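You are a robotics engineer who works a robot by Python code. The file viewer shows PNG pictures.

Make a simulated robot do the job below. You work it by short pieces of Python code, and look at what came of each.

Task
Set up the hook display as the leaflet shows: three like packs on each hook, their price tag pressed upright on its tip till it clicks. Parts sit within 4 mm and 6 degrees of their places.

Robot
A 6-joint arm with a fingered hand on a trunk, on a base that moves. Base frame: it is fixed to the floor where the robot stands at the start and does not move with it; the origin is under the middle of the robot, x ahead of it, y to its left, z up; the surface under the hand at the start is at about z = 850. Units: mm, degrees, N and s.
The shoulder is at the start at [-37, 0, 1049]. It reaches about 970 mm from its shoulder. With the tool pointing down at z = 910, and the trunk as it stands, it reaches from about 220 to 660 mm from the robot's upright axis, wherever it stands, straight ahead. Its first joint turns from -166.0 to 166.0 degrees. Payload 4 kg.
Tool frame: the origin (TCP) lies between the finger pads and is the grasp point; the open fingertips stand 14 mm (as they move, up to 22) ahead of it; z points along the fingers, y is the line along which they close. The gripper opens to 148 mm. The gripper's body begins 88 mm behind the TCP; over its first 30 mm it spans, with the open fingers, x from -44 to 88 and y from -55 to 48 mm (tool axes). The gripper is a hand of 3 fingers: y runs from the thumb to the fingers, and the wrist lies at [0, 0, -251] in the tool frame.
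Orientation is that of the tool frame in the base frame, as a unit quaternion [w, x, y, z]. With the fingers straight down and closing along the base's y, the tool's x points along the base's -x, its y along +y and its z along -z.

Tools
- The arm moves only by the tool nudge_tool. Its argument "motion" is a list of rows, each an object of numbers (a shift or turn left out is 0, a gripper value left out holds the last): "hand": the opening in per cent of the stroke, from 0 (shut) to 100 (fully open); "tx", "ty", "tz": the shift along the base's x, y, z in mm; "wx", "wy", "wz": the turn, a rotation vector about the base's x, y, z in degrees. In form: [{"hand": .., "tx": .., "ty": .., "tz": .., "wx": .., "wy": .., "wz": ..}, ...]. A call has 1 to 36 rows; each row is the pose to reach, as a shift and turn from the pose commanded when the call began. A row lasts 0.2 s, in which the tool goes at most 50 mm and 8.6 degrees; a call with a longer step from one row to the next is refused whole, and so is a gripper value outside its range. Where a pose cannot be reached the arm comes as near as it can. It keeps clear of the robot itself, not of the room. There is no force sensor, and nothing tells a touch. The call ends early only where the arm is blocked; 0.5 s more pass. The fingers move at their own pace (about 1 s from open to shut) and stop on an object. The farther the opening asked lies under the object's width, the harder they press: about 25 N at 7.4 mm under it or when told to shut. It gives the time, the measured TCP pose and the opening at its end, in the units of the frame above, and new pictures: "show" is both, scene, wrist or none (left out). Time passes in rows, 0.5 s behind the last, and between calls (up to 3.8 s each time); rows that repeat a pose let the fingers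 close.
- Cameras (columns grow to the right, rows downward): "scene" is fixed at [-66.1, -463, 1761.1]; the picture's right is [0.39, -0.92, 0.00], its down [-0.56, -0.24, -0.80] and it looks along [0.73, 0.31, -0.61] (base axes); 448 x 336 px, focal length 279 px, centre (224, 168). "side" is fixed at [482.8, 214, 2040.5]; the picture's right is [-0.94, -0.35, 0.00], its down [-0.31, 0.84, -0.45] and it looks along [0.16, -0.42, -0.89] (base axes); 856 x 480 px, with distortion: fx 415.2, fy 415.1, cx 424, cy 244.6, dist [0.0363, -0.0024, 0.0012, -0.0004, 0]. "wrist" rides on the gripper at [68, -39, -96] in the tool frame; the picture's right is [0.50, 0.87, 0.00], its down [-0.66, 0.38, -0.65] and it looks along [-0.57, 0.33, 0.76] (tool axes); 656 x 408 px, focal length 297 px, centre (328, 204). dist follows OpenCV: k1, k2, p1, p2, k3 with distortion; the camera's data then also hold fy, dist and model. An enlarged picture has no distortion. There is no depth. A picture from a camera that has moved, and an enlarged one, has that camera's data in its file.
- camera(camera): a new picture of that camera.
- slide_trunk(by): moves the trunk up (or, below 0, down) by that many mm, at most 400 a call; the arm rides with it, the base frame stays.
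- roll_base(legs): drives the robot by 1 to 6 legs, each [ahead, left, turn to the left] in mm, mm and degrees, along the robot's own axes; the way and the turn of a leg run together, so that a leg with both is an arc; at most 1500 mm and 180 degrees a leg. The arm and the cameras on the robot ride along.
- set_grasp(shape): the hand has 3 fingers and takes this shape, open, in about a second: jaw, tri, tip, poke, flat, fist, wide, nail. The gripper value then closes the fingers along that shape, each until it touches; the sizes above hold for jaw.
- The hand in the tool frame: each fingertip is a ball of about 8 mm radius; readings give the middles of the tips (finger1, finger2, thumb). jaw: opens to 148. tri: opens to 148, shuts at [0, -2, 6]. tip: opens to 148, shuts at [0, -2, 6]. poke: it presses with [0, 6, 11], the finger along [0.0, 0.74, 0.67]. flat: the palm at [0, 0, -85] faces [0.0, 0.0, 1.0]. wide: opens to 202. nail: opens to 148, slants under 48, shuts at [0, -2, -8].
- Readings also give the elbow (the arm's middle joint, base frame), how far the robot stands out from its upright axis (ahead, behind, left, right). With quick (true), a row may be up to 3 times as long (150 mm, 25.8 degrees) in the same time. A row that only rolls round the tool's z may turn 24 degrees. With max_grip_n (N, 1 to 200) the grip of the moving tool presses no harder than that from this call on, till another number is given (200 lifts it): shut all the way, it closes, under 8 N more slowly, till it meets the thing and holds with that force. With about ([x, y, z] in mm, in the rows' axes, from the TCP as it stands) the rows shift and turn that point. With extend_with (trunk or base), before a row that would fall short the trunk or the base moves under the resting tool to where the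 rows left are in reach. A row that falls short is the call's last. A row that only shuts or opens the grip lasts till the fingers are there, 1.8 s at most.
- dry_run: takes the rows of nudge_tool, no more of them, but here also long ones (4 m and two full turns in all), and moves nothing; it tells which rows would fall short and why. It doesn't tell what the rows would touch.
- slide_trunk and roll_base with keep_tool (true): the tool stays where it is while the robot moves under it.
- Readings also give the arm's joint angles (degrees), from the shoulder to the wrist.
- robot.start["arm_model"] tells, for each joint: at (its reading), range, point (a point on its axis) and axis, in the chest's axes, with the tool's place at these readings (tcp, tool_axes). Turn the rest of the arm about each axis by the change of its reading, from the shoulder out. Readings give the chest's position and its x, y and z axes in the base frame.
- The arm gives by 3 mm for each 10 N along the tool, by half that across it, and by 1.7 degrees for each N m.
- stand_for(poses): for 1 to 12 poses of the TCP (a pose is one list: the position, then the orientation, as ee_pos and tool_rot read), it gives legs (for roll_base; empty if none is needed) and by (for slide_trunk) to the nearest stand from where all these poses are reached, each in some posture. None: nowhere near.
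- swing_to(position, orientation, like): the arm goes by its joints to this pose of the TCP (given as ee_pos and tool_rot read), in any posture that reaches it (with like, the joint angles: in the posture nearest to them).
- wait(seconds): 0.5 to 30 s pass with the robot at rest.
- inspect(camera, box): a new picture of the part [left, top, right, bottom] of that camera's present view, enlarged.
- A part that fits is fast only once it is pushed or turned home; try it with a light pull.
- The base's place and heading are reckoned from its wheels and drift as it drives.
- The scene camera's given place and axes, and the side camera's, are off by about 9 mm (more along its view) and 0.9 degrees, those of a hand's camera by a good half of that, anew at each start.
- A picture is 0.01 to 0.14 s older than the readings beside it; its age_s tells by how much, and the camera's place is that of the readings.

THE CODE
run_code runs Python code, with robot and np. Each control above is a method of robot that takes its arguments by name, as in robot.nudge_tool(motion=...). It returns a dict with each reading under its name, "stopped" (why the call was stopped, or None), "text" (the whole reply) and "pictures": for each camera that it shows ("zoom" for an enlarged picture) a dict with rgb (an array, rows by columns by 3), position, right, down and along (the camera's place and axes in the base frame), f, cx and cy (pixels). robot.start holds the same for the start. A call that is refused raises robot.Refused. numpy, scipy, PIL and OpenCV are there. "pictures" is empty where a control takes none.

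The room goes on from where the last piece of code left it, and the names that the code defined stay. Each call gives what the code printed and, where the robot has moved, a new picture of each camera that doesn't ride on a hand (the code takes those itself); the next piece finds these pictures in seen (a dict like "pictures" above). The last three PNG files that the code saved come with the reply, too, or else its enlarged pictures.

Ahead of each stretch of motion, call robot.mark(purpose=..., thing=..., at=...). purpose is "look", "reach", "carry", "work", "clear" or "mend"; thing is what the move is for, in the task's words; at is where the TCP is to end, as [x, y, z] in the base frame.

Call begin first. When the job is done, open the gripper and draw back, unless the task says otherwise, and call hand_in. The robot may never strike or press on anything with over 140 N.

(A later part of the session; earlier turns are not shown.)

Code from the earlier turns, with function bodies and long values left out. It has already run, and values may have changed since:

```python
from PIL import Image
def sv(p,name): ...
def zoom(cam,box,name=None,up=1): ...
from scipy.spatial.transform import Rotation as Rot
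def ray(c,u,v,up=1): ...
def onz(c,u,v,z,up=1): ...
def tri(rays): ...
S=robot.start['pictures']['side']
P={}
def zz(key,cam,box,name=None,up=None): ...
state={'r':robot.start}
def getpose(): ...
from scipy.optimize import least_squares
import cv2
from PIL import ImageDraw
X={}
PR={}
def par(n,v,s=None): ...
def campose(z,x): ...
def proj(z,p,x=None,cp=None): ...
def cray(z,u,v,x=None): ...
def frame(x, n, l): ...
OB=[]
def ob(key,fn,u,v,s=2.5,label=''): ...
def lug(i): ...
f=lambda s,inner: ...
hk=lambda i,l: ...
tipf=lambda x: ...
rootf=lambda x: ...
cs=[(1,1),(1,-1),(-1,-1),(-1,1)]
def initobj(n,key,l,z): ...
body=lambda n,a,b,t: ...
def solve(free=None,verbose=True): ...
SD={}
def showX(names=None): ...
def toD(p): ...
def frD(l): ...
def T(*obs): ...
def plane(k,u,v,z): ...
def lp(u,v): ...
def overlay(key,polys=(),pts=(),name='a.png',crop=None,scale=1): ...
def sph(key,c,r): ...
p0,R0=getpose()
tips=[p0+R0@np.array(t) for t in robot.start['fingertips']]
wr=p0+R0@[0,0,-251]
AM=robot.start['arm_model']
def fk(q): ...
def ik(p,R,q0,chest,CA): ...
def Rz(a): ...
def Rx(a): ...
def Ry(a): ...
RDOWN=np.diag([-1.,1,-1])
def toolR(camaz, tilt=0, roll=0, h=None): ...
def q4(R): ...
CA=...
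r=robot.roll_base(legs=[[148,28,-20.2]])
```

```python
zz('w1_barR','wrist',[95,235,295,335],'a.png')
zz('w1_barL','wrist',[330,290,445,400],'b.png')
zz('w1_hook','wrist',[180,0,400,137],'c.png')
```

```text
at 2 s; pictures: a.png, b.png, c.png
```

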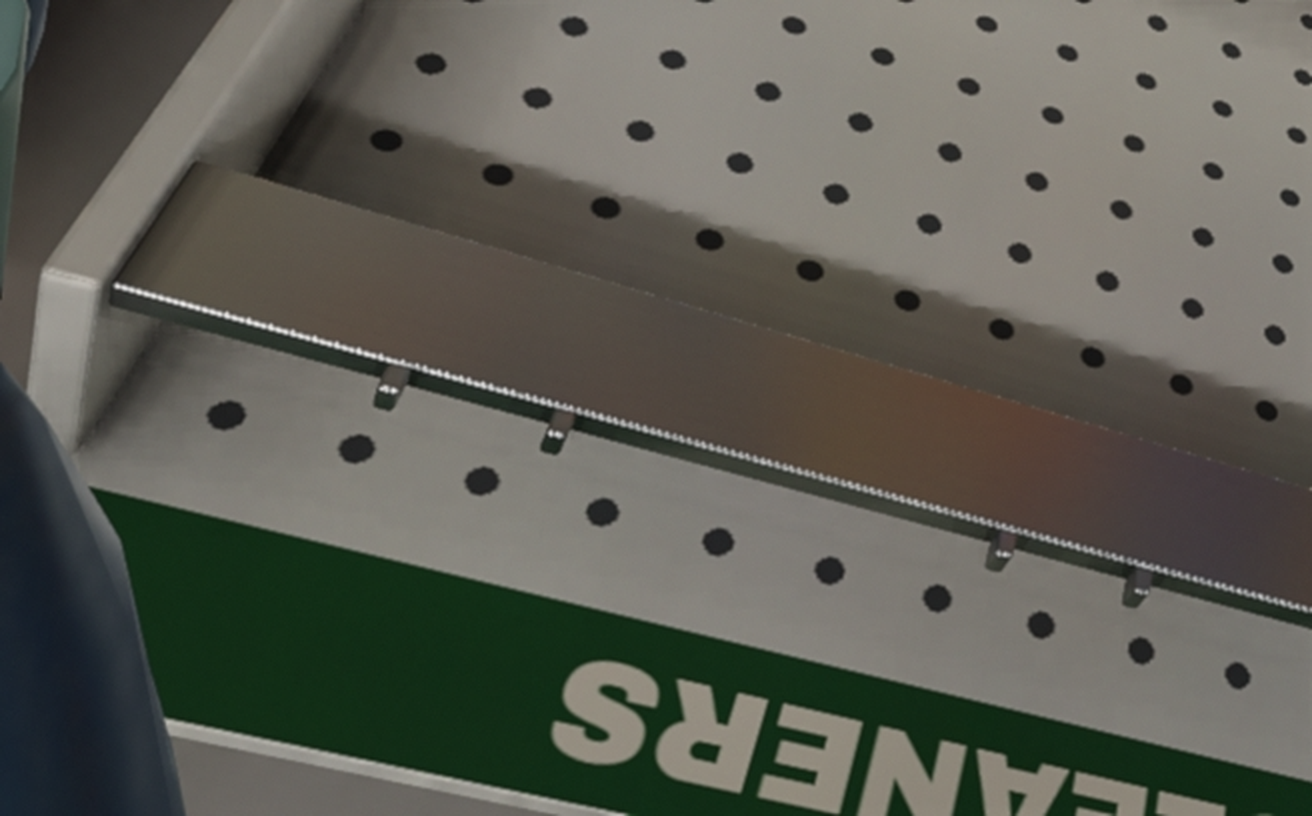

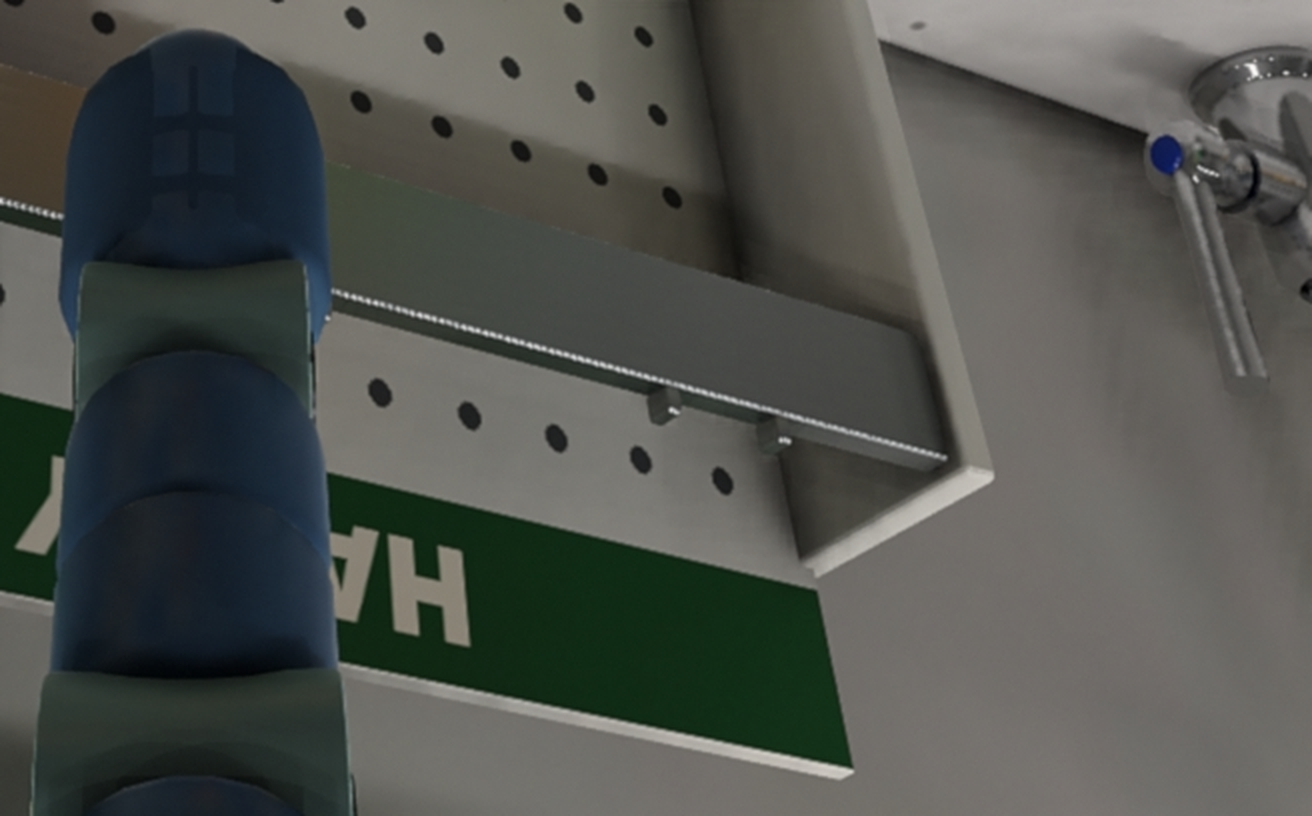

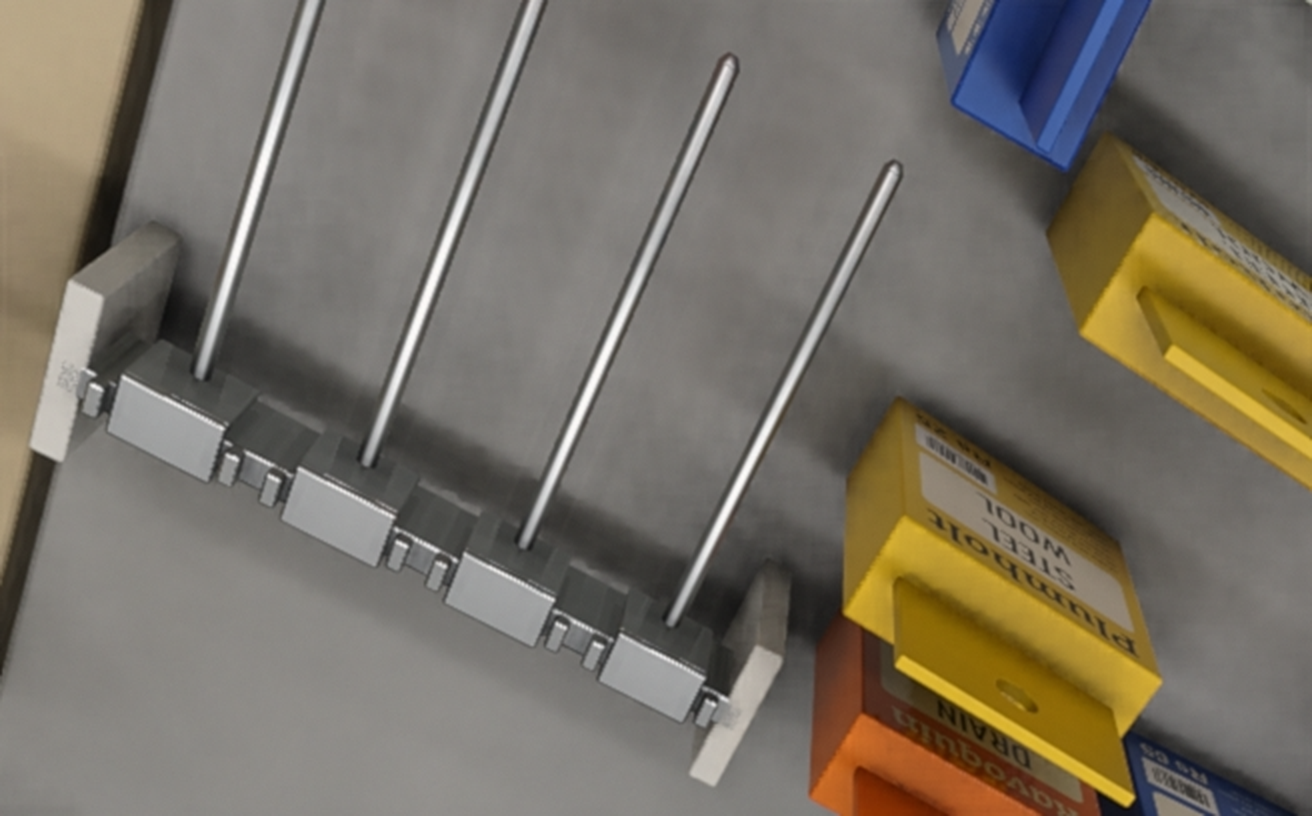

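```python
from scipy import ndimage as ndi
for k,z in P.items():
    if z['cam']=='wrist': z['view']=k[:2]
def addview(v):
    if f'{v}_n0' not in X:
        for i in range(6): par(f'{v}_n{i}',0,0.4 if i<3 else 0.07)
addview('w0');addview('w1')
par('bo_x',0,4);par('bo_y',0,4);par('bo_h',0,0.7)
def campose(z,x):
    if 'R0' not in z:
        R=np.array([z['right'],z['down'],z['along']],float).T; U_,_,Vt=np.linalg.svd(R); z['R0']=U_@Vt
    R=z['R0']; o=np.array(z['position'],float); c=z['cam']
    t=np.array([x[f'{c}_t{i}'] for i in range(3)]); rv=np.radians([x[f'{c}_r{i}'] for i in range(3)])
    o=o+R@t; R=R@cv2.Rodrigues(rv)[0]
    v=z.get('view')
    if v and f'{v}_n0' in X:
        n=np.array([x[f'{v}_n{i}'] for i in range(6)]); o=o+n[:3]; R=cv2.Rodrigues(np.radians(n[3:]))[0]@R
    if c!='wrist' or v=='w0':
        Q=cv2.Rodrigues(np.radians([0,0,x['bo_h']]))[0]; c0=np.array([75,0,0]); o=Q@(o-c0)+c0+[x['bo_x'],x['bo_y'],0]; R=Q@R
    return o,R
class Track(dict):
    def __init__(s,d): super().__init__(d); s.used=set()
    def __getitem__(s,k): s.used.add(k); return dict.__getitem__(s,k)
def frame(x,n,l):
    l=np.asarray(l,float); t=np.radians(x[n+'_h']); c,s=np.cos(t),np.sin(t)
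    return np.stack([x[n+'_x']+c*l[...,0]-s*l[...,1], x[n+'_y']+s*l[...,0]+c*l[...,1], x['zt']+l[...,2]],-1)
def obres(o,x,cp=None):
    key,fn,uv,s,lab=o; z=P[key]; q=proj(z,fn(x),cp=cp or campose(z,x))
    if lab.startswith('line'):   # fn gives two 3D points; uv are points on that line
        d=q[1]-q[0]; n=np.array([-d[1],d[0]])/np.linalg.norm(d); return ((uv-q[0])@n/s).ravel()
    return ((q-uv)/s).ravel()
def solve(free=None,verbose=True,it=6,thr=2.6):
    names=list(X) if free is None else list(free); ix={n:i for i,n in enumerate(names)}
    items=[]
    for o in OB:
        t=Track(X); campose(P[o[0]],t); cu=set(t.used); t.used=set(); o[1](t); u=[n for n in cu|t.used if n in ix]
        if u: items.append((o,u,cu))
    for _ in range(it):
        H=np.zeros((len(names),)*2); g=np.zeros(len(names)); cache={}; allr=[]
        def cp(key,n=None):
            if (key,n) not in cache: cache[key,n]=campose(P[key],X)
            return cache[key,n]
        for o,u,cu in items:
            r=obres(o,X,cp(o[0])); J=np.zeros((len(r),len(u))); allr.append(r)
            for j,n in enumerate(u):
                X[n]+=1e-3; J[:,j]=(obres(o,X,cp(o[0],n if n in cu else None))-r)/1e-3; X[n]-=1e-3
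            w=1/np.sqrt(1+(r/2)**2); I=[ix[n] for n in u]
            H[np.ix_(I,I)]+=J.T@(J*w[:,None]); g[I]+=J.T@(w*r)
        for n in names:
            m,s=PR.get(n,(X[n],300.)); H[ix[n],ix[n]]+=1/s**2; g[ix[n]]+=(X[n]-m)/s**2
        dx=-np.linalg.solve(H,g)
        for n in names: X[n]+=float(dx[ix[n]])
        if np.abs(dx).max()<0.02: break
    SD.update(zip(names,np.sqrt(np.diag(np.linalg.inv(H)))))
    if verbose:
        print('rms',round(float(np.sqrt((np.concatenate(allr)**2).mean())),2))
        for (o,u,cu),r in zip(items,allr):
            if np.abs(r).max()>thr: print(' ',o[0],o[4],len(r),'max px',round(float(np.abs(r).max()*o[3]),1))
for k,d in {'w1_barR':{7:(386,398),6:(553,444),5:(997,561),4:(1134,597)},'w1_barL':{1:(667,415),0:(777,446)}}.items():
    for i,uv in d.items(): ob(k,lug(i),*uv,label=f'lug{i}')
ob('w1_barR',f(-1,0),44,270);ob('w1_barR',f(-1,1),98,283);ob('w1_barL',f(1,0),993,476)
ob('w1_barL',lambda x:frame(x,'D',[x['hd_a'],x['hd_b'],x['hd_z']]),853,768)
for i,uv in enumerate([(891,172),(728,66)]): ob('w1_hook',hk(i,tipf),*uv,label=f'tip{i}')
for i,uv in enumerate([(673,620),(525,543),(368,461),(201,374)]): ob('w1_hook',hk(i,rootf),*uv,label=f'root{i}')
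for i,l in [(3,[(208,481),(107,430),(122,374),(226,426)]),(0,[(682,723),(598,680),(619,633),(704,675)])]:
    for (a,b),uv in zip(cs,l): ob('w1_hook',hk(i,lambda x,a=a,b=b:[a*x['sd_d'],b*x['sd_w'],x['sd_z']]),*uv,label=f'sad{i}')
pend=lambda n,s:(lambda x:frame(x,n,[0,s*x['pk_w'],x['pk_h']]))
ob('w1_hook',pend('Y2',-1),900,664,label='Y2');ob('w1_hook',pend('Y2',1),1131,801,label='Y2');ob('w1_hook',pend('Y3',-1),1170,355,label='Y3');ob('w1_hook',pend('B3',-1),1046,147,label='B3')
ob('w1_hook',body('Y2',-1,-1,0),900,397,label='bY2');ob('w1_hook',body('Y2',-1,-1,1),905,516,label='bY2');ob('w1_hook',body('Y2',-1,1,1),1161,682,label='bY2');ob('w1_hook',body('Y2',1,-1,1),843,613,label='bY2')
for n,l in dict(G1=[(920,480),None],O2=[(957,352),None],O1=[(720,327),(646,288)],G2=[None,(1024,383)]).items():
    for s,uv in zip((1,-1),l):
        if uv: ob('w1_all',pend(n,s),*uv,s=1.5,label=n)
solve()
def dots(key):
    z=P[key]; g=z['rgb'].astype(float).mean(2); bg=ndi.median_filter(g,25); m=g<0.6*bg
    lab,n=ndi.label(m); out=[]
    for i,sl in enumerate(ndi.find_objects(lab)):
        mm=lab[sl]==i+1
        if mm.sum()<6 or mm.sum()>600 or sl[0].start<2 or sl[1].start<2 or sl[0].stop>g.shape[0]-2 or sl[1].stop>g.shape[1]-2: continue
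        yy,xx=np.nonzero(mm); C_=np.cov(np.c_[xx,yy].T)+np.eye(2)/12; fill=mm.sum()/(4*np.pi*np.sqrt(np.linalg.det(C_)))
        ev=np.linalg.eigvalsh(C_)
        if fill<0.9 or ev[1]>9*ev[0]: continue
        out.append([(xx.mean()+sl[1].start+0.5)*z['up'],(yy.mean()+sl[0].start+0.5)*z['up']])
    return np.array(out).reshape(-1,2)
def onA(key,u,v,a):
    o,d=cray(key,u,v); o2=toD(o); d2=toD(o+d)-o2; return o2+d2*(a-o2[0])/d2[0]
for k in ['w1_barR','sc_barL']:
    q=np.array([onA(k,*uv,X['hd_a']) for uv in dots(k)]); print(k,len(q)); print(q[:14,1:].T)
showX([n for n in X if n[0] not in 'GYBOT'])
```

```text
rms 0.65
  sd_packs O3 2 max px 10.5
  sc_packs bodyG3 2 max px 7.1
  sd_tag Tg 2 max px 6.6
w1_barR 58
[[-101.   -50.6 -201.7 -151.2  -25.3  -75.6 -126.1 -176.6 -227.   -50.5
  -101.  -151.3 -201.8  -25.2]
 [  76.2   51.3  126.5  101.5   51.4   76.4  101.5  126.5  151.6   76.3
   101.5  126.4  151.7   76.3]]
sc_barL 73
[[227.4 122.8 136.4 202.2 176.9 227.4  67.  151.9  54.3 202.  126.3 176.8
  101.2 151.5]
 [251.8 293.2 289.  251.7 251.8 226.8 293.  251.8 294.3 226.8 251.8 226.8
  251.7 226.7]]
scene_t0=1.60(3.3), scene_r0=0.13(0.1), scene_t1=3.06(2.8), scene_r1=-0.47(0.2), scene_t2=17.63(5.1), scene_r2=-0.50(0.2), side_t0=-1.47(4.1), side_r0=0.79(0.1), side_t1=-3.85(3.3), side_r1=-0.31(0.2), side_t2=-11.67(6.0), side_r2=-0.34(0.2), wrist_t0=1.28(2.5), wrist_r0=0.24(0.1), wrist_t1=-0.81(2.5), wrist_r1=0.03(0.2), wrist_t2=-0.95(3.3), wrist_r2=0.60(0.2), zt=853.01(5.0), D_x=754.28(4.3), D_y=-199.86(3.2), D_h=-20.15(0.3), pitch=121.00(0.9), lug=15.36(0.2), lugz=269.53(2.1), sp_a=-7.41(0.4), sp_b=256.18(1.9), sp_z=266.91(2.1), sp_t=8.00(0.3), hd_a=52.84(0.7), hd_z=311.43(2.5), hd_b=251.54(1.9), K_x=512.05(3.4), K_y=-304.49(2.8), K_h=-20.16(0.3), kp=40.40(0.4), sd_w=11.55(0.1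), sd_d=6.88(0.1), sd_z=63.31(0.9), root_z=41.96(0.9), tip_a=-121.98(0.9), tip_z=39.72(1.0), kb0=-0.02(0.6), kb1=0.04(0.4), kb2=-0.01(0.4), kb3=-0.01(0.6), pk_h=134.81(1.2), pk_w=29.30(0.2), pb_w=35.76(0.3), pb_d=12.48(0.2), pb_h=89.80(1.0), hole_z=120.91(1.2), tg_w=27.54(0.3), tg_h=34.70(1.0), w0_n0=-0.06(0.4), w0_n1=0.02(0.4), w0_n2=0.11(0.4), w0_n3=-0.03(0.1), w0_n4=0.02(0.1), w0_n5=-0.02(0.1), w1_n0=0.03(0.4), w1_n1=-0.01(0.4), w1_n2=-0.11(0.4), w1_n3=0.03(0.1), w1_n4=-0.01(0.1), w1_n5=-0.00(0.1), bo_x=-2.79(1.3), bo_y=1.39(1.6), bo_h=0.07(0.1)
at 2 s; pictures: none, as the robot has not moved
```

```python
par('dot_z',0.6,3);par('dot_pz',25,0.1);par('dot_pb',25,0.02);par('dot_b',0,0.5);par('dot_a',52.5,3)
PR['pitch']=(120,0.1);PR['kp']=(40,0.05)
def adddots(key,tol=4,sc=1.0,maxn=40):
    uv=dots(key)
    if not len(uv): return 0
    q=np.array([onA(key,*p,X['dot_a']) for p in uv])/sc
    i=np.round((q[:,1]-X['dot_b'])/25); j=np.round((q[:,2]-X['dot_z'])/X['dot_pz'])
    ok=(np.hypot(q[:,1]-X['dot_b']-25*i,q[:,2]-X['dot_z']-X['dot_pz']*j)<tol)&(abs(i)<=9)&(j>=2)&(j<=10)
    i,j,uv=i[ok],j[ok],uv[ok]
    if len(i)>maxn: s=np.linspace(0,len(i)-1,maxn).astype(int); i,j,uv=i[s],j[s],uv[s]
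    if len(i): OB.append((key,lambda x:frame(x,'D',np.c_[0*i+x['dot_a'],x['dot_b']+x['dot_pb']*i,x['dot_z']+x['dot_pz']*j]),uv,1.5,'dots'))
    return len(i)
for k in ['w1_barR','w1_barL','w0_bar','sc_barL','sc_barR','sd_barL','sd_barR']: print(k,adddots(k,2.5,1.006),end='; ')
solve()
showX([n for n in X if n[0] not in 'GYBOT' and '_n' not in n])
for n in ['K','G1','Y1','B1','O1','Y2','O2','G2','G3','B2','Y3','B3','O3','To','Ty','Tb','Tg']: print(n,toD(frame(X,n,[0,0,0]))[:2],round(X[n+'_h']-X['D_h'],1),end='; ')
print()
for n,(k,u,v) in dict(cap=('w1_all',205,150),body=('w1_all',340,100)).items(): print(n,[toD(plane(k,u,v,X['zt']+h)) for h in (0,130)])
print(toD(T(('sd_barR',1141,250),('sc_wrist',0,0))[0]) if 0 else '')
for uv in [(503,222),(483,207),(517,205)]:
    o,d=ray(S,*uv); print(toD(o+d*(X['zt']+135-o[2])/d[2]))
```

```text
w1_barR 40; w1_barL 18; w0_bar 39; sc_barL 40; sc_barR 40; sd_barL 34; sd_barR 40; rms 0.52
  sd_packs O3 2 max px 11.3
  sc_packs bodyG3 2 max px 7.3
  sd_tag Tg 2 max px 6.9
scene_t0=0.76(3.0), scene_r0=-0.04(0.0), scene_t1=2.05(2.6), scene_r1=-0.55(0.2), scene_t2=22.39(3.3), scene_r2=-0.36(0.2), side_t0=0.51(3.1), side_r0=0.63(0.1), side_t1=-4.84(3.0), side_r1=-0.19(0.1), side_t2=-5.39(3.0), side_r2=-0.42(0.2), wrist_t0=1.46(2.4), wrist_r0=0.41(0.1), wrist_t1=-0.88(2.4), wrist_r1=0.15(0.2), wrist_t2=-1.43(3.2), wrist_r2=0.68(0.2), zt=856.64(3.0), D_x=749.68(2.9), D_y=-199.38(3.2), D_h=-20.15(0.3), pitch=120.00(0.1), lug=15.23(0.1), lugz=266.47(0.7), sp_a=-7.39(0.3), sp_b=254.04(0.3), sp_z=263.94(0.8), sp_t=7.94(0.3), hd_a=52.52(0.6), hd_z=307.91(0.8), hd_b=249.37(0.4), K_x=508.71(2.9), K_y=-302.89(2.7), K_h=-20.13(0.3), kp=40.00(0.0), sd_w=11.44(0.1), sd_d=6.82(0.1), sd_z=63.01(0.7), root_z=41.78(0.8), tip_a=-120.98(0.3), tip_z=40.22(0.9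), kb0=0.03(0.4), kb1=0.06(0.4), kb2=-0.02(0.4), kb3=-0.06(0.4), pk_h=134.27(0.7), pk_w=29.03(0.1), pb_w=35.42(0.2), pb_d=12.41(0.2), pb_h=89.58(0.7), hole_z=120.48(0.8), tg_w=27.29(0.2), tg_h=35.51(0.8), bo_x=-1.88(1.2), bo_y=0.67(1.4), bo_h=0.11(0.1), dot_z=-0.21(0.7), dot_pz=24.92(0.0), dot_pb=25.00(0.0), dot_b=-0.10(0.1), dot_a=51.97(0.2)
K [-190.6 -180.2] 0.0; G1 [-158.7  199.7] -2.5; Y1 [-204.9  135.3] 3.5; B1 [-205.    46.9] 2.9; O1 [-205.   -40.9] -1.3; Y2 [-248.4  -55.2] -2.5; O2 [-260.4  122. ] 19.2; G2 [-302.4  214.8] 93.1; G3 [-334.8  145. ] 13.3; B2 [-314.6   47.1] -1.8; Y3 [-324.2  -41.4] -0.9; B3 [-370.6 -110. ] 92.9; O3 [-371.5 -204.2] 15.9; To [-389.5  210.5] 0.3; Ty [-389.5  130.7] 0.5; Tb [-389.6   50.7] 0.0; Tg [-389.8  -29.4] -0.3; 
cap [array([ -78.7, -392.2,    0. ]), array([-158.5, -330.9,  130. ])]
body [array([-166.5, -308.3,    0. ]), array([-222.7, -269.5,  130. ])]

[-172.5 -310.8  135. ]
[ -97.5 -313.7  135. ]
[-169.6 -385.1  135. ]
at 2 s; pictures: none, as the robot has not moved
```

```python
from scipy.spatial.transform import Slerp
def toolpose_from_cam(z):
    # tool pose from the reading
    return getpose()
cmd={'p':getpose()[0].copy(),'R':getpose()[1].copy(),'hand':100.}
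def plan(wps,blend=25,ease=True):
    """wps: list of dict(p,R,hand,v); v = mm per row on the way to it"""
    ps=[cmd['p']];Rs=[cmd['R']];hs=[cmd['hand']];vs=[]
    for w in wps:
        ps.append(np.array(w.get('p',ps[-1]),float));Rs.append(w.get('R',Rs[-1]));hs.append(w.get('hand',hs[-1]));vs.append(w.get('v',46))
    N=200; Pp=[];Rr=[];Hh=[];Vv=[]
    for i in range(len(wps)):
        s=np.linspace(0,1,N,endpoint=False); Pp.append(ps[i]+s[:,None]*(ps[i+1]-ps[i]))
        rv=wps[i].get('rv'); 
        if rv is None: Rr.append(Slerp([0,1],Rot.from_matrix([Rs[i],Rs[i+1]]))(s).as_matrix())
        Hh.append(hs[i]+s*(hs[i+1]-hs[i])); Vv.append(np.full(N,vs[i]))
    Pp=np.vstack(Pp+[ps[-1][None]]);Rr=np.concatenate(Rr+[Rs[-1][None]]);Hh=np.r_[np.concatenate(Hh),hs[-1]];Vv=np.concatenate(Vv)
    for i in range(1,len(wps)):   # round the corners
        b=wps[i-1].get('blend',blend); L0=np.linalg.norm(ps[i]-ps[i-1]);L1=np.linalg.norm(ps[i+1]-ps[i])
        if b<=0 or L0<1e-3 or L1<1e-3: continue
        n0=int(N*min(b/L0,0.48));n1=int(N*min(b/L1,0.48))
        if n0<1 or n1<1: continue
        A,B,Cc=Pp[i*N-n0].copy(),ps[i],Pp[i*N+n1].copy()
        t=np.r_[np.linspace(0,.5,n0,endpoint=False),np.linspace(.5,1,n1+1)][:,None]
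        Pp[i*N-n0:i*N+n1+1]=(1-t)**2*A+2*t*(1-t)*B+t*t*Cc
    ro=Rot.from_matrix(Rr); dth=np.degrees((ro[1:]*ro[:-1].inv()).magnitude()); dp=np.linalg.norm(np.diff(Pp,axis=0),axis=1)
    c=np.r_[0,np.cumsum(np.maximum(np.maximum(dp/Vv,dth/8.2),1e-6))]; Ctot=c[-1]
    if ease and Ctot>1.5:
        n=int(np.ceil(Ctot+1)); st=np.ones(n); st[0]=st[-1]=0.5; 
    else: n=max(1,int(np.ceil(Ctot))); st=np.ones(n)
    cc=np.cumsum(st)/st.sum()*Ctot; fi=np.interp(cc,c,np.arange(len(c)))
    out=[]
    for f_ in fi:
        i=min(int(f_),len(c)-2); a=f_-i
        out.append((Pp[i]*(1-a)+Pp[i+1]*a, Slerp([0,1],ro[i:i+2])(min(a,1)).as_matrix(), float(Hh[i]*(1-a)+Hh[i+1]*a)))
    return out
def rows_of(path,p0,R0):
    rows=[]
    for p,R,h in path:
        d=p-p0; w=np.degrees(Rot.from_matrix(R@R0.T).as_rotvec())
        rows.append(dict(hand=round(h,2),tx=round(d[0],2),ty=round(d[1],2),tz=round(d[2],2),wx=round(w[0],3),wy=round(w[1],3),wz=round(w[2],3)))
    return [{k:float(v) for k,v in r.items()} for r in rows]
def run(path,**kw):
    nch=int(np.ceil(len(path)/36)); 
    for ch in np.array_split(np.arange(len(path)),nch):
        sub=[path[i] for i in ch]
        r=robot.nudge_tool(motion=rows_of(sub,cmd['p'],cmd['R']),**kw); state['r']=r
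        cmd['p'],cmd['R'],cmd['hand']=sub[-1][0].copy(),sub[-1][1].copy(),sub[-1][2]
        if r['stopped']:
            print('STOPPED',r['stopped']); print(r['text']); cmd['p'],cmd['R']=getpose(); raise RuntimeError('stopped')
    rep(); return r
def RD(): return Rz(X['D_h'])
def rep():
    r=state['r']; p,R=getpose()
    print('t',r['clock'],'D',toD(p),'err',RD().T@(p-cmd['p']),'rot',np.round(RD().T@np.degrees(Rot.from_matrix(R@cmd['R'].T).as_rotvec()),1),'gap',r['finger_gap'],r['fingertips'],'q',r['joint angles'])
def go(wps,**kw):
    pk={k:kw.pop(k) for k in ('blend','ease') if k in kw}
    return run(plan(wps,**pk),**kw)
def grip(h,n=1,**kw): return run([(cmd['p'],cmd['R'],float(h))]*n,**kw)
# clearance model
def handpts(p,R,h):
    r=8+0.74*max(h,7); L=[]
    for az in (30,150,270):
        e=np.array([np.cos(np.radians(az)),np.sin(np.radians(az)),0]); nodes=[(r,7,8),(r+1,-4,11),(r,-24,11),(22+0.56*r,-55,12),(42,-105,13)]
        for a,b in zip(nodes[:-1],nodes[1:]):
            for s in np.linspace(0,1,4): v=np.array(a)*(1-s)+np.array(b)*s; L.append(np.r_[e*v[0]+[0,0,v[1]],v[2]])
    L+=[[0,0,-135,56],[0,0,-185,42],[0,0,-215,46],[0,0,-251,54],[72,-42,-101,20]]
    L=np.array(L,float); return p+L[:,:3]@R.T, L[:,3]
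ONTABLE={'G1','Y1','B1','O1','Y2','O2','G2','G3','B2','Y3','B3','O3'}; HUNG=[]
def boxes():
    B=[]
    for n in ONTABLE:
        B.append((n,frame(X,n,[0,0,45]),X[n+'_h'],[12.5,35.5,45])); B.append((n+'h',frame(X,n,[0,0,112]),X[n+'_h'],[2,29,22.3]))
    D=lambda n,c,hs:B.append((n,frD(c),X['D_h'],hs))
    D('shelf',[60,0,470],[91,222,18]);D('leaf',[90,0,600],[100,212,120]);D('board',[56,0,154],[4,250,154]);D('sideL',[25,250,132],[33,4,132]);D('sideR',[25,-250,132],[33,4,132]);D('bar',[0,0,247],[4,246,15])
    D('table',[-150,0,-20],[281,400,20]);D('bottle',[-130,-340,72],[65,55,72]);D('postR',[-190.6,-264,30],[20,4,30]);D('postL',[-190.6,-96,30],[20,4,30])
    for n,a,b in HUNG: D(n+'H',[a,b,195],[12.5,35.5,45]) if 0 else (D(n+'H',[a,b,166],[12.5,35.5,45]),D(n+'Hh',[a,b,233],[2,29,22.3]))
    return B
def clear(path,skip=(),held=None,show=3):
    res={}
    for k,(p,R,h) in enumerate(path):
        c,rad=handpts(p,R,h)
        if held is not None: c=np.vstack([c,p+held[0]@R.T]); rad=np.r_[rad,held[1]]
        for n,bc,bh,hs in boxes():
            if n in skip: continue
            q=np.abs((c-bc)@Rz(bh))-hs; d=np.linalg.norm(np.maximum(q,0),axis=1)+np.minimum(q.max(1),0)-rad
            if d.min()<res.get(n,(1e9,))[0]: res[n]=(round(float(d.min()),1),k,int(d.argmin()))
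    s=sorted(res.items(),key=lambda t:t[1][0])[:show]; print('rows',len(path),'clear',s); return s[0][1][0]
def hookgrasp(i,roll=0,tilt=12,along=-55):
    R=toolR(30,tilt,roll,X['K_h']); z=X['root_z']+(X['tip_z']-X['root_z'])*(-along-7)/114
    c=frame(X,'K',[along,(1.5-i)*40+X[f'kb{i}'],z]); return c-R@[0,-3.5,0],R
pg,Rg=hookgrasp(3)
for i,ro in [(3,0),(2,0),(1,0),(0,25)]:
    p_,R_=hookgrasp(i,ro); clear([(p_-R_[:,2]*s,R_,22) for s in (0,20,40,60,80)])
pre=pg-Rg[:,2]*55
path=plan([dict(p=frD([-290,-185,260]),R=toolR(120,6),hand=30),dict(p=pre-Rg[:,2]*40,R=toolR(40,12),hand=22),dict(p=pre,R=Rg)],blend=60)
m=clear(path)
print(robot.dry_run(motion=rows_of(path,cmd['p'],cmd['R']))['text'])
if m>8:
    robot.mark(purpose='reach',thing='hook',at=list(map(float,pg)))
    run(path)
    def wz(key,box,name=None,up=2):
        z=zz(key,'wrist',box,name,up); z['view']=key.split('_')[0]; addview(z['view']); return z
    wz('w2_all',[0,0,656,408],'a.png')
```

```text
rows 5 clear [('postR', (3.8, 0, 3)), ('table', (21.9, 0, 16)), ('bottle', (27.5, 0, 11))]
rows 5 clear [('table', (21.9, 0, 16)), ('postR', (34.9, 0, 3)), ('O3h', (44.1, 0, 48))]
rows 5 clear [('table', (21.9, 0, 16)), ('Y2', (26.0, 0, 43)), ('Y2h', (28.9, 0, 47))]
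rows 5 clear [('Y2', (-0.4, 0, 32)), ('table', (16.1, 0, 16)), ('Y2h', (18.1, 0, 42))]
rows 24 clear [('postR', (32.8, 23, 0)), ('bottle', (38.4, 23, 11)), ('O3h', (57.5, 23, 29))]
every row is in reach
fingertips at the last pose, as now bent (base frame): [[477.0, -403.0, 961.0], [346.0, -355.0, 931.0], [454.0, -264.0, 946.0]]
t 7.0 D [-255.5 -244.7   94.1] err [ 1.5 -1.  -0.9] rot [ 0.  -0.  -0.1] gap 33.0 [[21.3, 11.2, 6.1], [-21.1, 12.4, 6.5], [-0.5, -25.1, 6.0]] q [34.3, 7.8, 0.0, 114.9, 19.5, 40.2, 42.6]
at 7 s; pictures: scene, side, a.png
```

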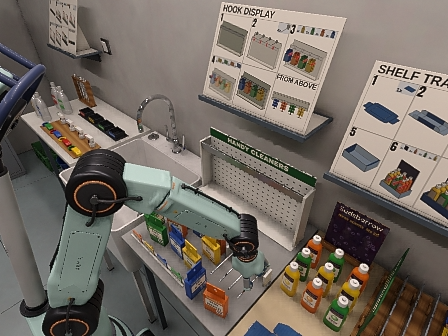

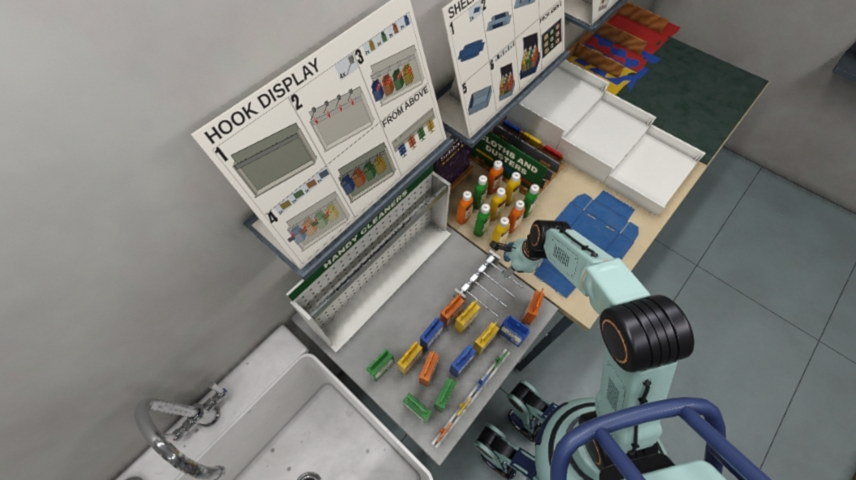

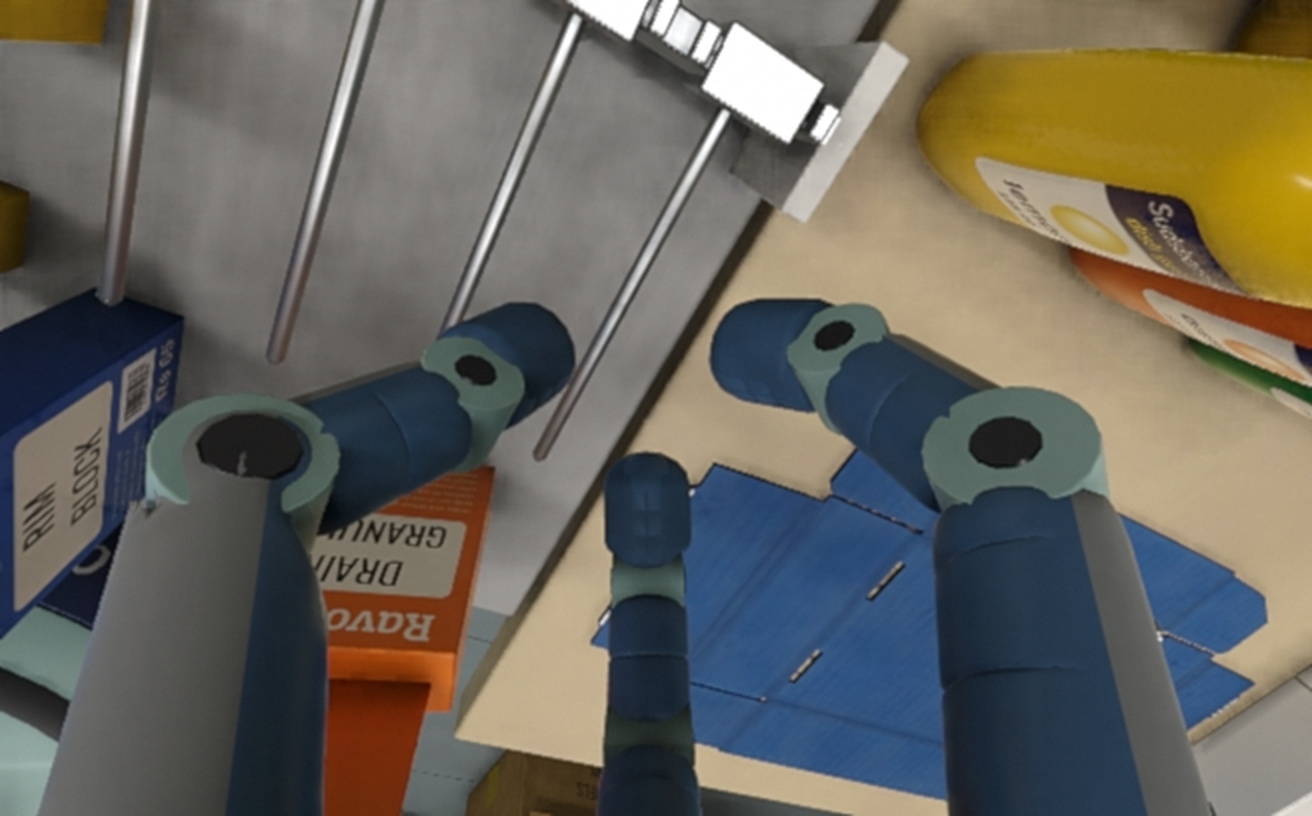

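```python
for (a,b),uv in zip(cs,[(735,23),(824,84),(789,143),(702,87)]): ob('w2_all',hk(3,lambda x,a=a,b=b:[a*x['sd_d'],b*x['sd_w'],x['sd_z']]),*uv,s=1.5,label='sad3')
ob('w2_all',hk(2,lambda x:[-x['sd_d'],-x['sd_w'],x['sd_z']]),631,40,s=1.5,label='sad2')
for i,uv in [(3,(542,453)),(1,(277,354)),(0,(112,293))]: ob('w2_all',hk(i,tipf),*uv,s=1.5,label=f'tip{i}')
def obline(key,fn,uvs,s=1.5,label=''): OB.append((key,fn,np.array(uvs,float),s,'line'+label))
rodl=lambda i:(lambda x:np.array([hk(i,rootf)(x),hk(i,tipf)(x)]))
for i,l in [(3,[(725,112)]),(2,[(577,18),(452,323)]),(1,[(371,1)]),(0,[(141,1)])]: obline('w2_all',rodl(i),l,label=f'rod{i}')
ob('w2_all',body('O3',1,-1,0),495,467,s=1.5,label='bO3');ob('w2_all',body('O3',1,-1,1),455,653,s=1.5,label='bO3');ob('w2_all',body('B3',-1,-1,0),184,317,s=1.5,label='bB3')
old=hookgrasp(3)[0]
solve()
def showcal(): showX([n for n in X if n[:5]=='wrist' or n[:2] in('D_','K_','zt','bo')]+['lugz','sd_z','root_z','tip_z','tip_a'])
showcal(); print(RD().T@(hookgrasp(3)[0]-old))
p1,R1=getpose()
for uv in [(474,371),(250,447)]:
    o,d=cray('w2_all',*uv); o=R1.T@(o-p1); d=R1.T@d; print(o+d*(9.3-o[0])/d[0])
print(P['w2_all']['position']-(p1+R1@[68,-39,-96]))
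```

```text
rms 0.55
  sd_packs O3 2 max px 11.1
  sc_packs bodyG3 2 max px 7.0
  sd_tag Tg 2 max px 7.2
  w2_all linerod0 1 max px 6.2
wrist_t0=1.92(0.5), wrist_r0=0.35(0.1), wrist_t1=-1.65(1.7), wrist_r1=0.12(0.2), wrist_t2=-2.02(2.4), wrist_r2=0.67(0.2), zt=858.21(2.9), D_x=748.73(0.6), D_y=-199.18(1.4), D_h=-20.17(0.2), K_x=507.85(0.5), K_y=-302.55(0.6), K_h=-20.12(0.2), bo_x=-1.82(0.9), bo_y=0.96(0.9), bo_h=0.12(0.1), lugz=265.77(0.6), sd_z=62.54(0.6), root_z=41.47(0.6), tip_z=39.18(0.5), tip_a=-120.60(0.2)
[-0.9 -0.   1. ]
[  9.3 -37.  -25. ]
[  9.3 -56.2 -51.3]
[-0.6  2.2  2.2]
at 7 s; pictures: none, as the robot has not moved
```

```python
r=robot.camera(camera='wrist'); print(r.keys()); print(r['text']); w=r['pictures']['wrist']
np.set_printoptions(precision=2,suppress=True)
print(w['position'],P['w2_all']['position'],w['along']*100,P['w2_all']['along']*100)
print(state['r']['text'])
z0=P['w0_all'];pe,Re=z0['ee']; print(Re.T@z0['R0'], Re.T@(z0['position']-pe))
for k in ['w1_all','w2_all']:
    z0=P[k];pe,Re=z0['ee']; print(Re.T@(z0['position']-pe),np.degrees(Rot.from_matrix((Re.T@z0['R0'])@(P['w0_all']['ee'][1].T@P['w0_all']['R0']).T).as_rotvec()))
r=state['r']; pp,RR=fk(r['joint angles']); CA=np.array(r['chest axes']).T; print(np.array(r['chest position'])+CA@pp, cmd['p'])
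```

```text
dict_keys(['stopped', 'text', 'taken', 'pictures'])
taken
[ 482.  -318.5 1061. ] [ 482.  -318.5 1061. ] [-48.36 -17.02 -85.86] [-48.36 -17.02 -85.86]
clock: 7.0
ee_pos: [425.5, -341.1, 950.7]
tool_rot: [0.018, 0.979, -0.175, 0.103]
finger_gap: 33.0
shape: jaw
fingertips: [[21.3, 11.2, 6.1], [-21.1, 12.4, 6.5], [-0.5, -25.1, 6.0]]
joint angles: [34.3, 7.8, 0.0, 114.9, 19.5, 40.2, 42.6]
elbow: [225.5, -81.7, 1393.8]
joints allow a turn about the tool's z of: [130.0, -210.0]
trunk travel left (down, up): [-200.0, 117.0]
robot x, y, heading: [149.7, 3.7, -20.2]
stands out: [444.0, 309.0, 362.0, 286.0]
chest position: [87.5, 26.0, 1054.4]
chest axes: [[0.9228, -0.3413, -0.1788], [0.3469, 0.9379, -0.0001], [0.1678, -0.062, 0.9839]]
Traceback (most recent call last):
  File "code24", line 5, in <module>
    z0=P['w0_all'];pe,Re=z0['ee']; print(Re.T@z0['R0'], Re.T@(z0['position']-pe))
                                              ~~^^^^^^
KeyError: 'R0'
at 7 s; pictures: none, as the robot has not moved
```

```python
for k in ['w0_all','w1_all','w2_all']:
    z0=P[k];campose(z0,X);pe,Re=z0['ee']; print(Re.T@(z0['position']-pe),np.degrees(Rot.from_matrix((Re.T@z0['R0'])@(P['w0_all']['ee'][1].T@P['w0_all']['R0']).T).as_rotvec()))
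r=state['r']; pp,RR=fk(r['joint angles']); CA=np.array(r['chest axes']).T; print(np.array(r['chest position'])+CA@pp, cmd['p'])
print(cmd['R'].T@(P['w2_all']['position']-cmd['p']), np.degrees(Rot.from_matrix((cmd['R'].T@P['w2_all']['R0'])@(P['w0_all']['ee'][1].T@P['w0_all']['R0']).T).as_rotvec()))
```

```text
[ 67.8  -38.89 -95.42] [0. 0. 0.]
[ 67.83 -38.29 -97.  ] [0.12 0.12 0.01]
[ 67.12 -40.86 -98.46] [ 0.03  0.16 -0.01]
[ 426.41 -339.37  952.49] [ 424.47 -339.71  951.56]
[ 68.46 -39.71 -97.34] [0.05 0.16 0.14]
at 7 s; pictures: none, as the robot has not moved
```

```python
np.set_printoptions(precision=1,suppress=True)
CM=np.array([68,-39,-96.]); 
RC=Rot.from_matrix([P[k]['ee'][1].T@P[k]['R0'] for k in ['w0_all','w1_all','w2_all']]+[cmd['R'].T@P['w2_all']['R0']]).mean().as_matrix()
VIEW={}; ERRS=[]
def setview(v,z,usecmd=True):
    campose({**z,'view':None},X); R=np.array([z['right'],z['down'],z['along']],float).T; U_,_,Vt=np.linalg.svd(R); R=U_@Vt
    pe,Re=z['ee']; Rt=Rot.from_matrix([R@RC.T,Re]+([cmd['R']]*2 if usecmd else [])).mean().as_matrix()
    pc=np.array(z['position'])-Rt@CM; pt=0.25*pc+0.25*pe+0.5*cmd['p'] if usecmd else (pc+pe)/2
    VIEW[v]=dict(p=pt,R=Rt,cmdp=cmd['p'].copy(),cmdR=cmd['R'].copy(),tips=np.array(state['r']['fingertips']))
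    if usecmd: ERRS.append(np.r_[RD().T@((pc+pe)/2-cmd['p']),RD().T@np.degrees(Rot.from_matrix(Rot.from_matrix([R@RC.T,Re]).mean().as_matrix()@cmd['R'].T).as_rotvec())])
    for i in range(6): par(f'{v}_n{i}',0,(0.45 if usecmd else 0.7) if i<3 else 0.09)
def useview(z,v):
    z['view']=v; z['position']=VIEW[v]['p']+VIEW[v]['R']@CM; z['R0']=VIEW[v]['R']@RC
for v in ('w0','w1','w2'):
    setview(v,P[v+'_all'],v=='w2')
    for k,z in P.items():
        if z.get('view')==v: useview(z,v)
def wz(key,box,name=None,up=2,usecmd=True):
    z=zz(key,'wrist',box,name,up); v=key.split('_')[0]
    if v not in VIEW: setview(v,z,usecmd)
    useview(z,v); return z
old=hookgrasp(3)[0]; solve(); showcal(); print(RD().T@(hookgrasp(3)[0]-old))
def handpts(p,R,h):
    r=8+0.74*max(h,7); L=[]
    for az in (30,150,270):
        e=np.array([np.cos(np.radians(az)),np.sin(np.radians(az)),0]); f_=(r-24.5)/57.5
        nodes=[(r,6,8),(r+2+3*(1-f_),-4,11),(37+43*f_,-25,11),(56+12*f_,-52,12),(42,-105,13)]
        for a,b in zip(nodes[:-1],nodes[1:]):
            for s in np.linspace(0,1,4): v=np.array(a)*(1-s)+np.array(b)*s; L.append(np.r_[e*v[0]+[0,0,v[1]],v[2]])
    L+=[[0,0,-135,56],[0,0,-185,42],[0,0,-215,46],[0,0,-251,54],[72,-42,-101,20]]
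    L=np.array(L,float); return p+L[:,:3]@R.T, L[:,3]
for al in (-55,-58,-60):
    p_,R_=hookgrasp(3,along=al); clear([(p_-R_[:,2]*s,R_,h) for s,h in ((0,5),(0,19),(20,19),(40,22))])
for ro in (25,35,45):
    p_,R_=hookgrasp(0,ro,along=-58); clear([(p_-R_[:,2]*s,R_,19) for s in (0,20,40,60,80)])
p_,R_=hookgrasp(1,0,along=-58); clear([(p_-R_[:,2]*s,R_,19) for s in (0,20,40,60,80)])
zz('sc_t','scene',[205,225,285,300],'b.png')
```

```text
rms 0.54
  sd_packs O3 2 max px 11.1
  sc_packs bodyG3 2 max px 7.3
  sd_tag Tg 2 max px 7.0
  w2_all linerod0 1 max px 4.9
wrist_t0=1.72(0.6), wrist_r0=0.35(0.1), wrist_t1=-1.62(1.7), wrist_r1=0.12(0.2), wrist_t2=-2.20(2.4), wrist_r2=0.66(0.2), zt=857.63(2.9), D_x=748.61(0.7), D_y=-199.56(1.5), D_h=-20.15(0.2), K_x=507.65(0.6), K_y=-303.05(0.7), K_h=-20.10(0.2), bo_x=-1.64(1.2), bo_y=0.66(1.2), bo_h=0.15(0.1), lugz=266.01(0.6), sd_z=62.75(0.6), root_z=41.64(0.6), tip_z=39.20(0.5), tip_a=-120.57(0.2)
[ 0.  -0.5 -0.5]
rows 4 clear [('postR', (0.8, 1, 6)), ('bottle', (7.7, 1, 11)), ('table', (22.8, 1, 16))]
rows 4 clear [('postR', (3.7, 1, 6)), ('bottle', (10.0, 1, 11)), ('table', (22.7, 1, 16))]
rows 4 clear [('postR', (5.6, 1, 6)), ('bottle', (11.6, 1, 11)), ('table', (22.7, 1, 16))]
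rows 5 clear [('Y2', (-2.0, 0, 41)), ('Y2h', (3.8, 0, 43)), ('table', (17.3, 0, 16))]
rows 5 clear [('Y2', (1.4, 0, 35)), ('Y2h', (13.8, 0, 41)), ('table', (15.6, 0, 16))]
rows 5 clear [('Y2', (4.1, 0, 32)), ('table', (14.4, 0, 16)), ('Y2h', (22.0, 0, 38))]
rows 5 clear [('Y2', (5.9, 0, 43)), ('Y2h', (13.3, 0, 43)), ('table', (22.7, 0, 16))]
at 7 s; pictures: b.png
```

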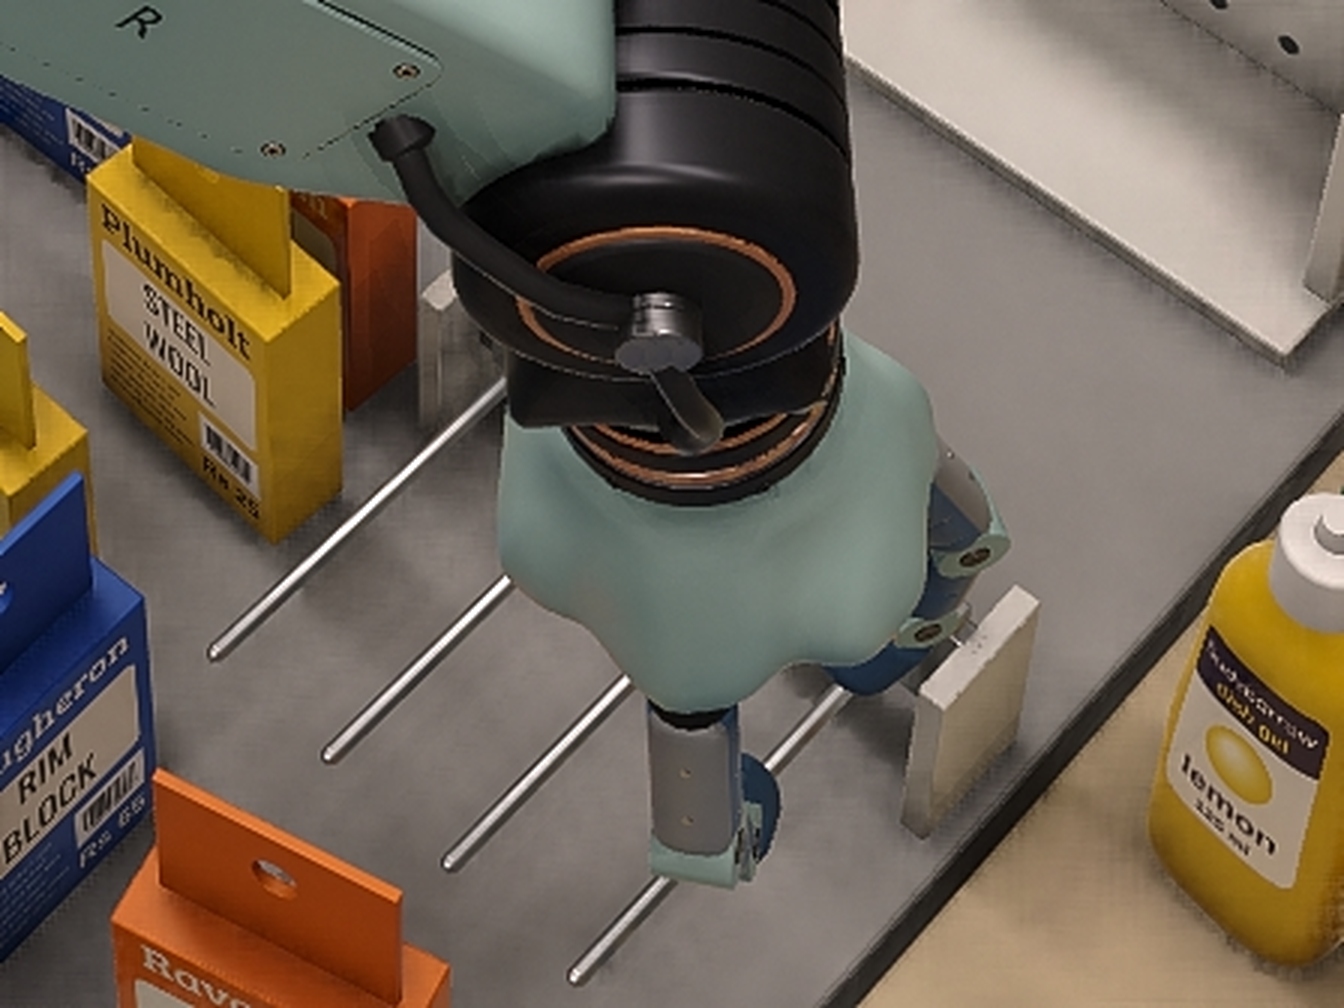

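```python
def hookgrasp(i,roll=0,tilt=9,along=-62,az=30):
    R=toolR(az,tilt,roll,X['K_h']); z=X['root_z']+(X['tip_z']-X['root_z'])*(-along-7)/114
    c=frame(X,'K',[along,(1.5-i)*40+X[f'kb{i}'],z]); Rn=toolR(30,tilt,roll,X['K_h'])
    off=np.array([0,-3.3 if az==30 else 3.3,5.5]); return c-Rn@off,R
pg,Rg=hookgrasp(3)
path=plan([dict(p=pg-Rg[:,2]*20,R=Rg,hand=19,v=25),dict(p=pg,v=14)]); clear(path)
run(path)
wz('w3_all',[0,0,656,408],'a.png')
grip(0,max_grip_n=15)
wz('w4_all',[0,0,656,408],'b.png')
```

```text
rows 4 clear [('postR', (8.0, 3, 5)), ('bottle', (11.5, 3, 11)), ('table', (29.0, 3, 16))]
t 8.1 D [-252.6 -244.6   45.6] err [ 0.8 -1.  -0.3] rot [-0.1  0.  -0.3] gap 27.9 [[19.0, 10.9, 6.6], [-18.6, 10.9, 6.4], [0.4, -21.5, 5.6]] q [32.5, 13.8, 0.0, 114.8, 17.3, 36.1, 44.8]
t 9.8 D [-252.4 -245.2   46.4] err [ 1.  -1.6  0.5] rot [-0.1 -0.1 -0.3] gap 0.0 [[6.8, 2.5, 6.2], [-5.9, 3.5, 6.0], [0.2, -7.9, 5.0]] q [32.6, 13.7, 0.0, 114.8, 17.3, 36.1, 44.8]
at 10 s; pictures: scene, side, a.png, b.png
```

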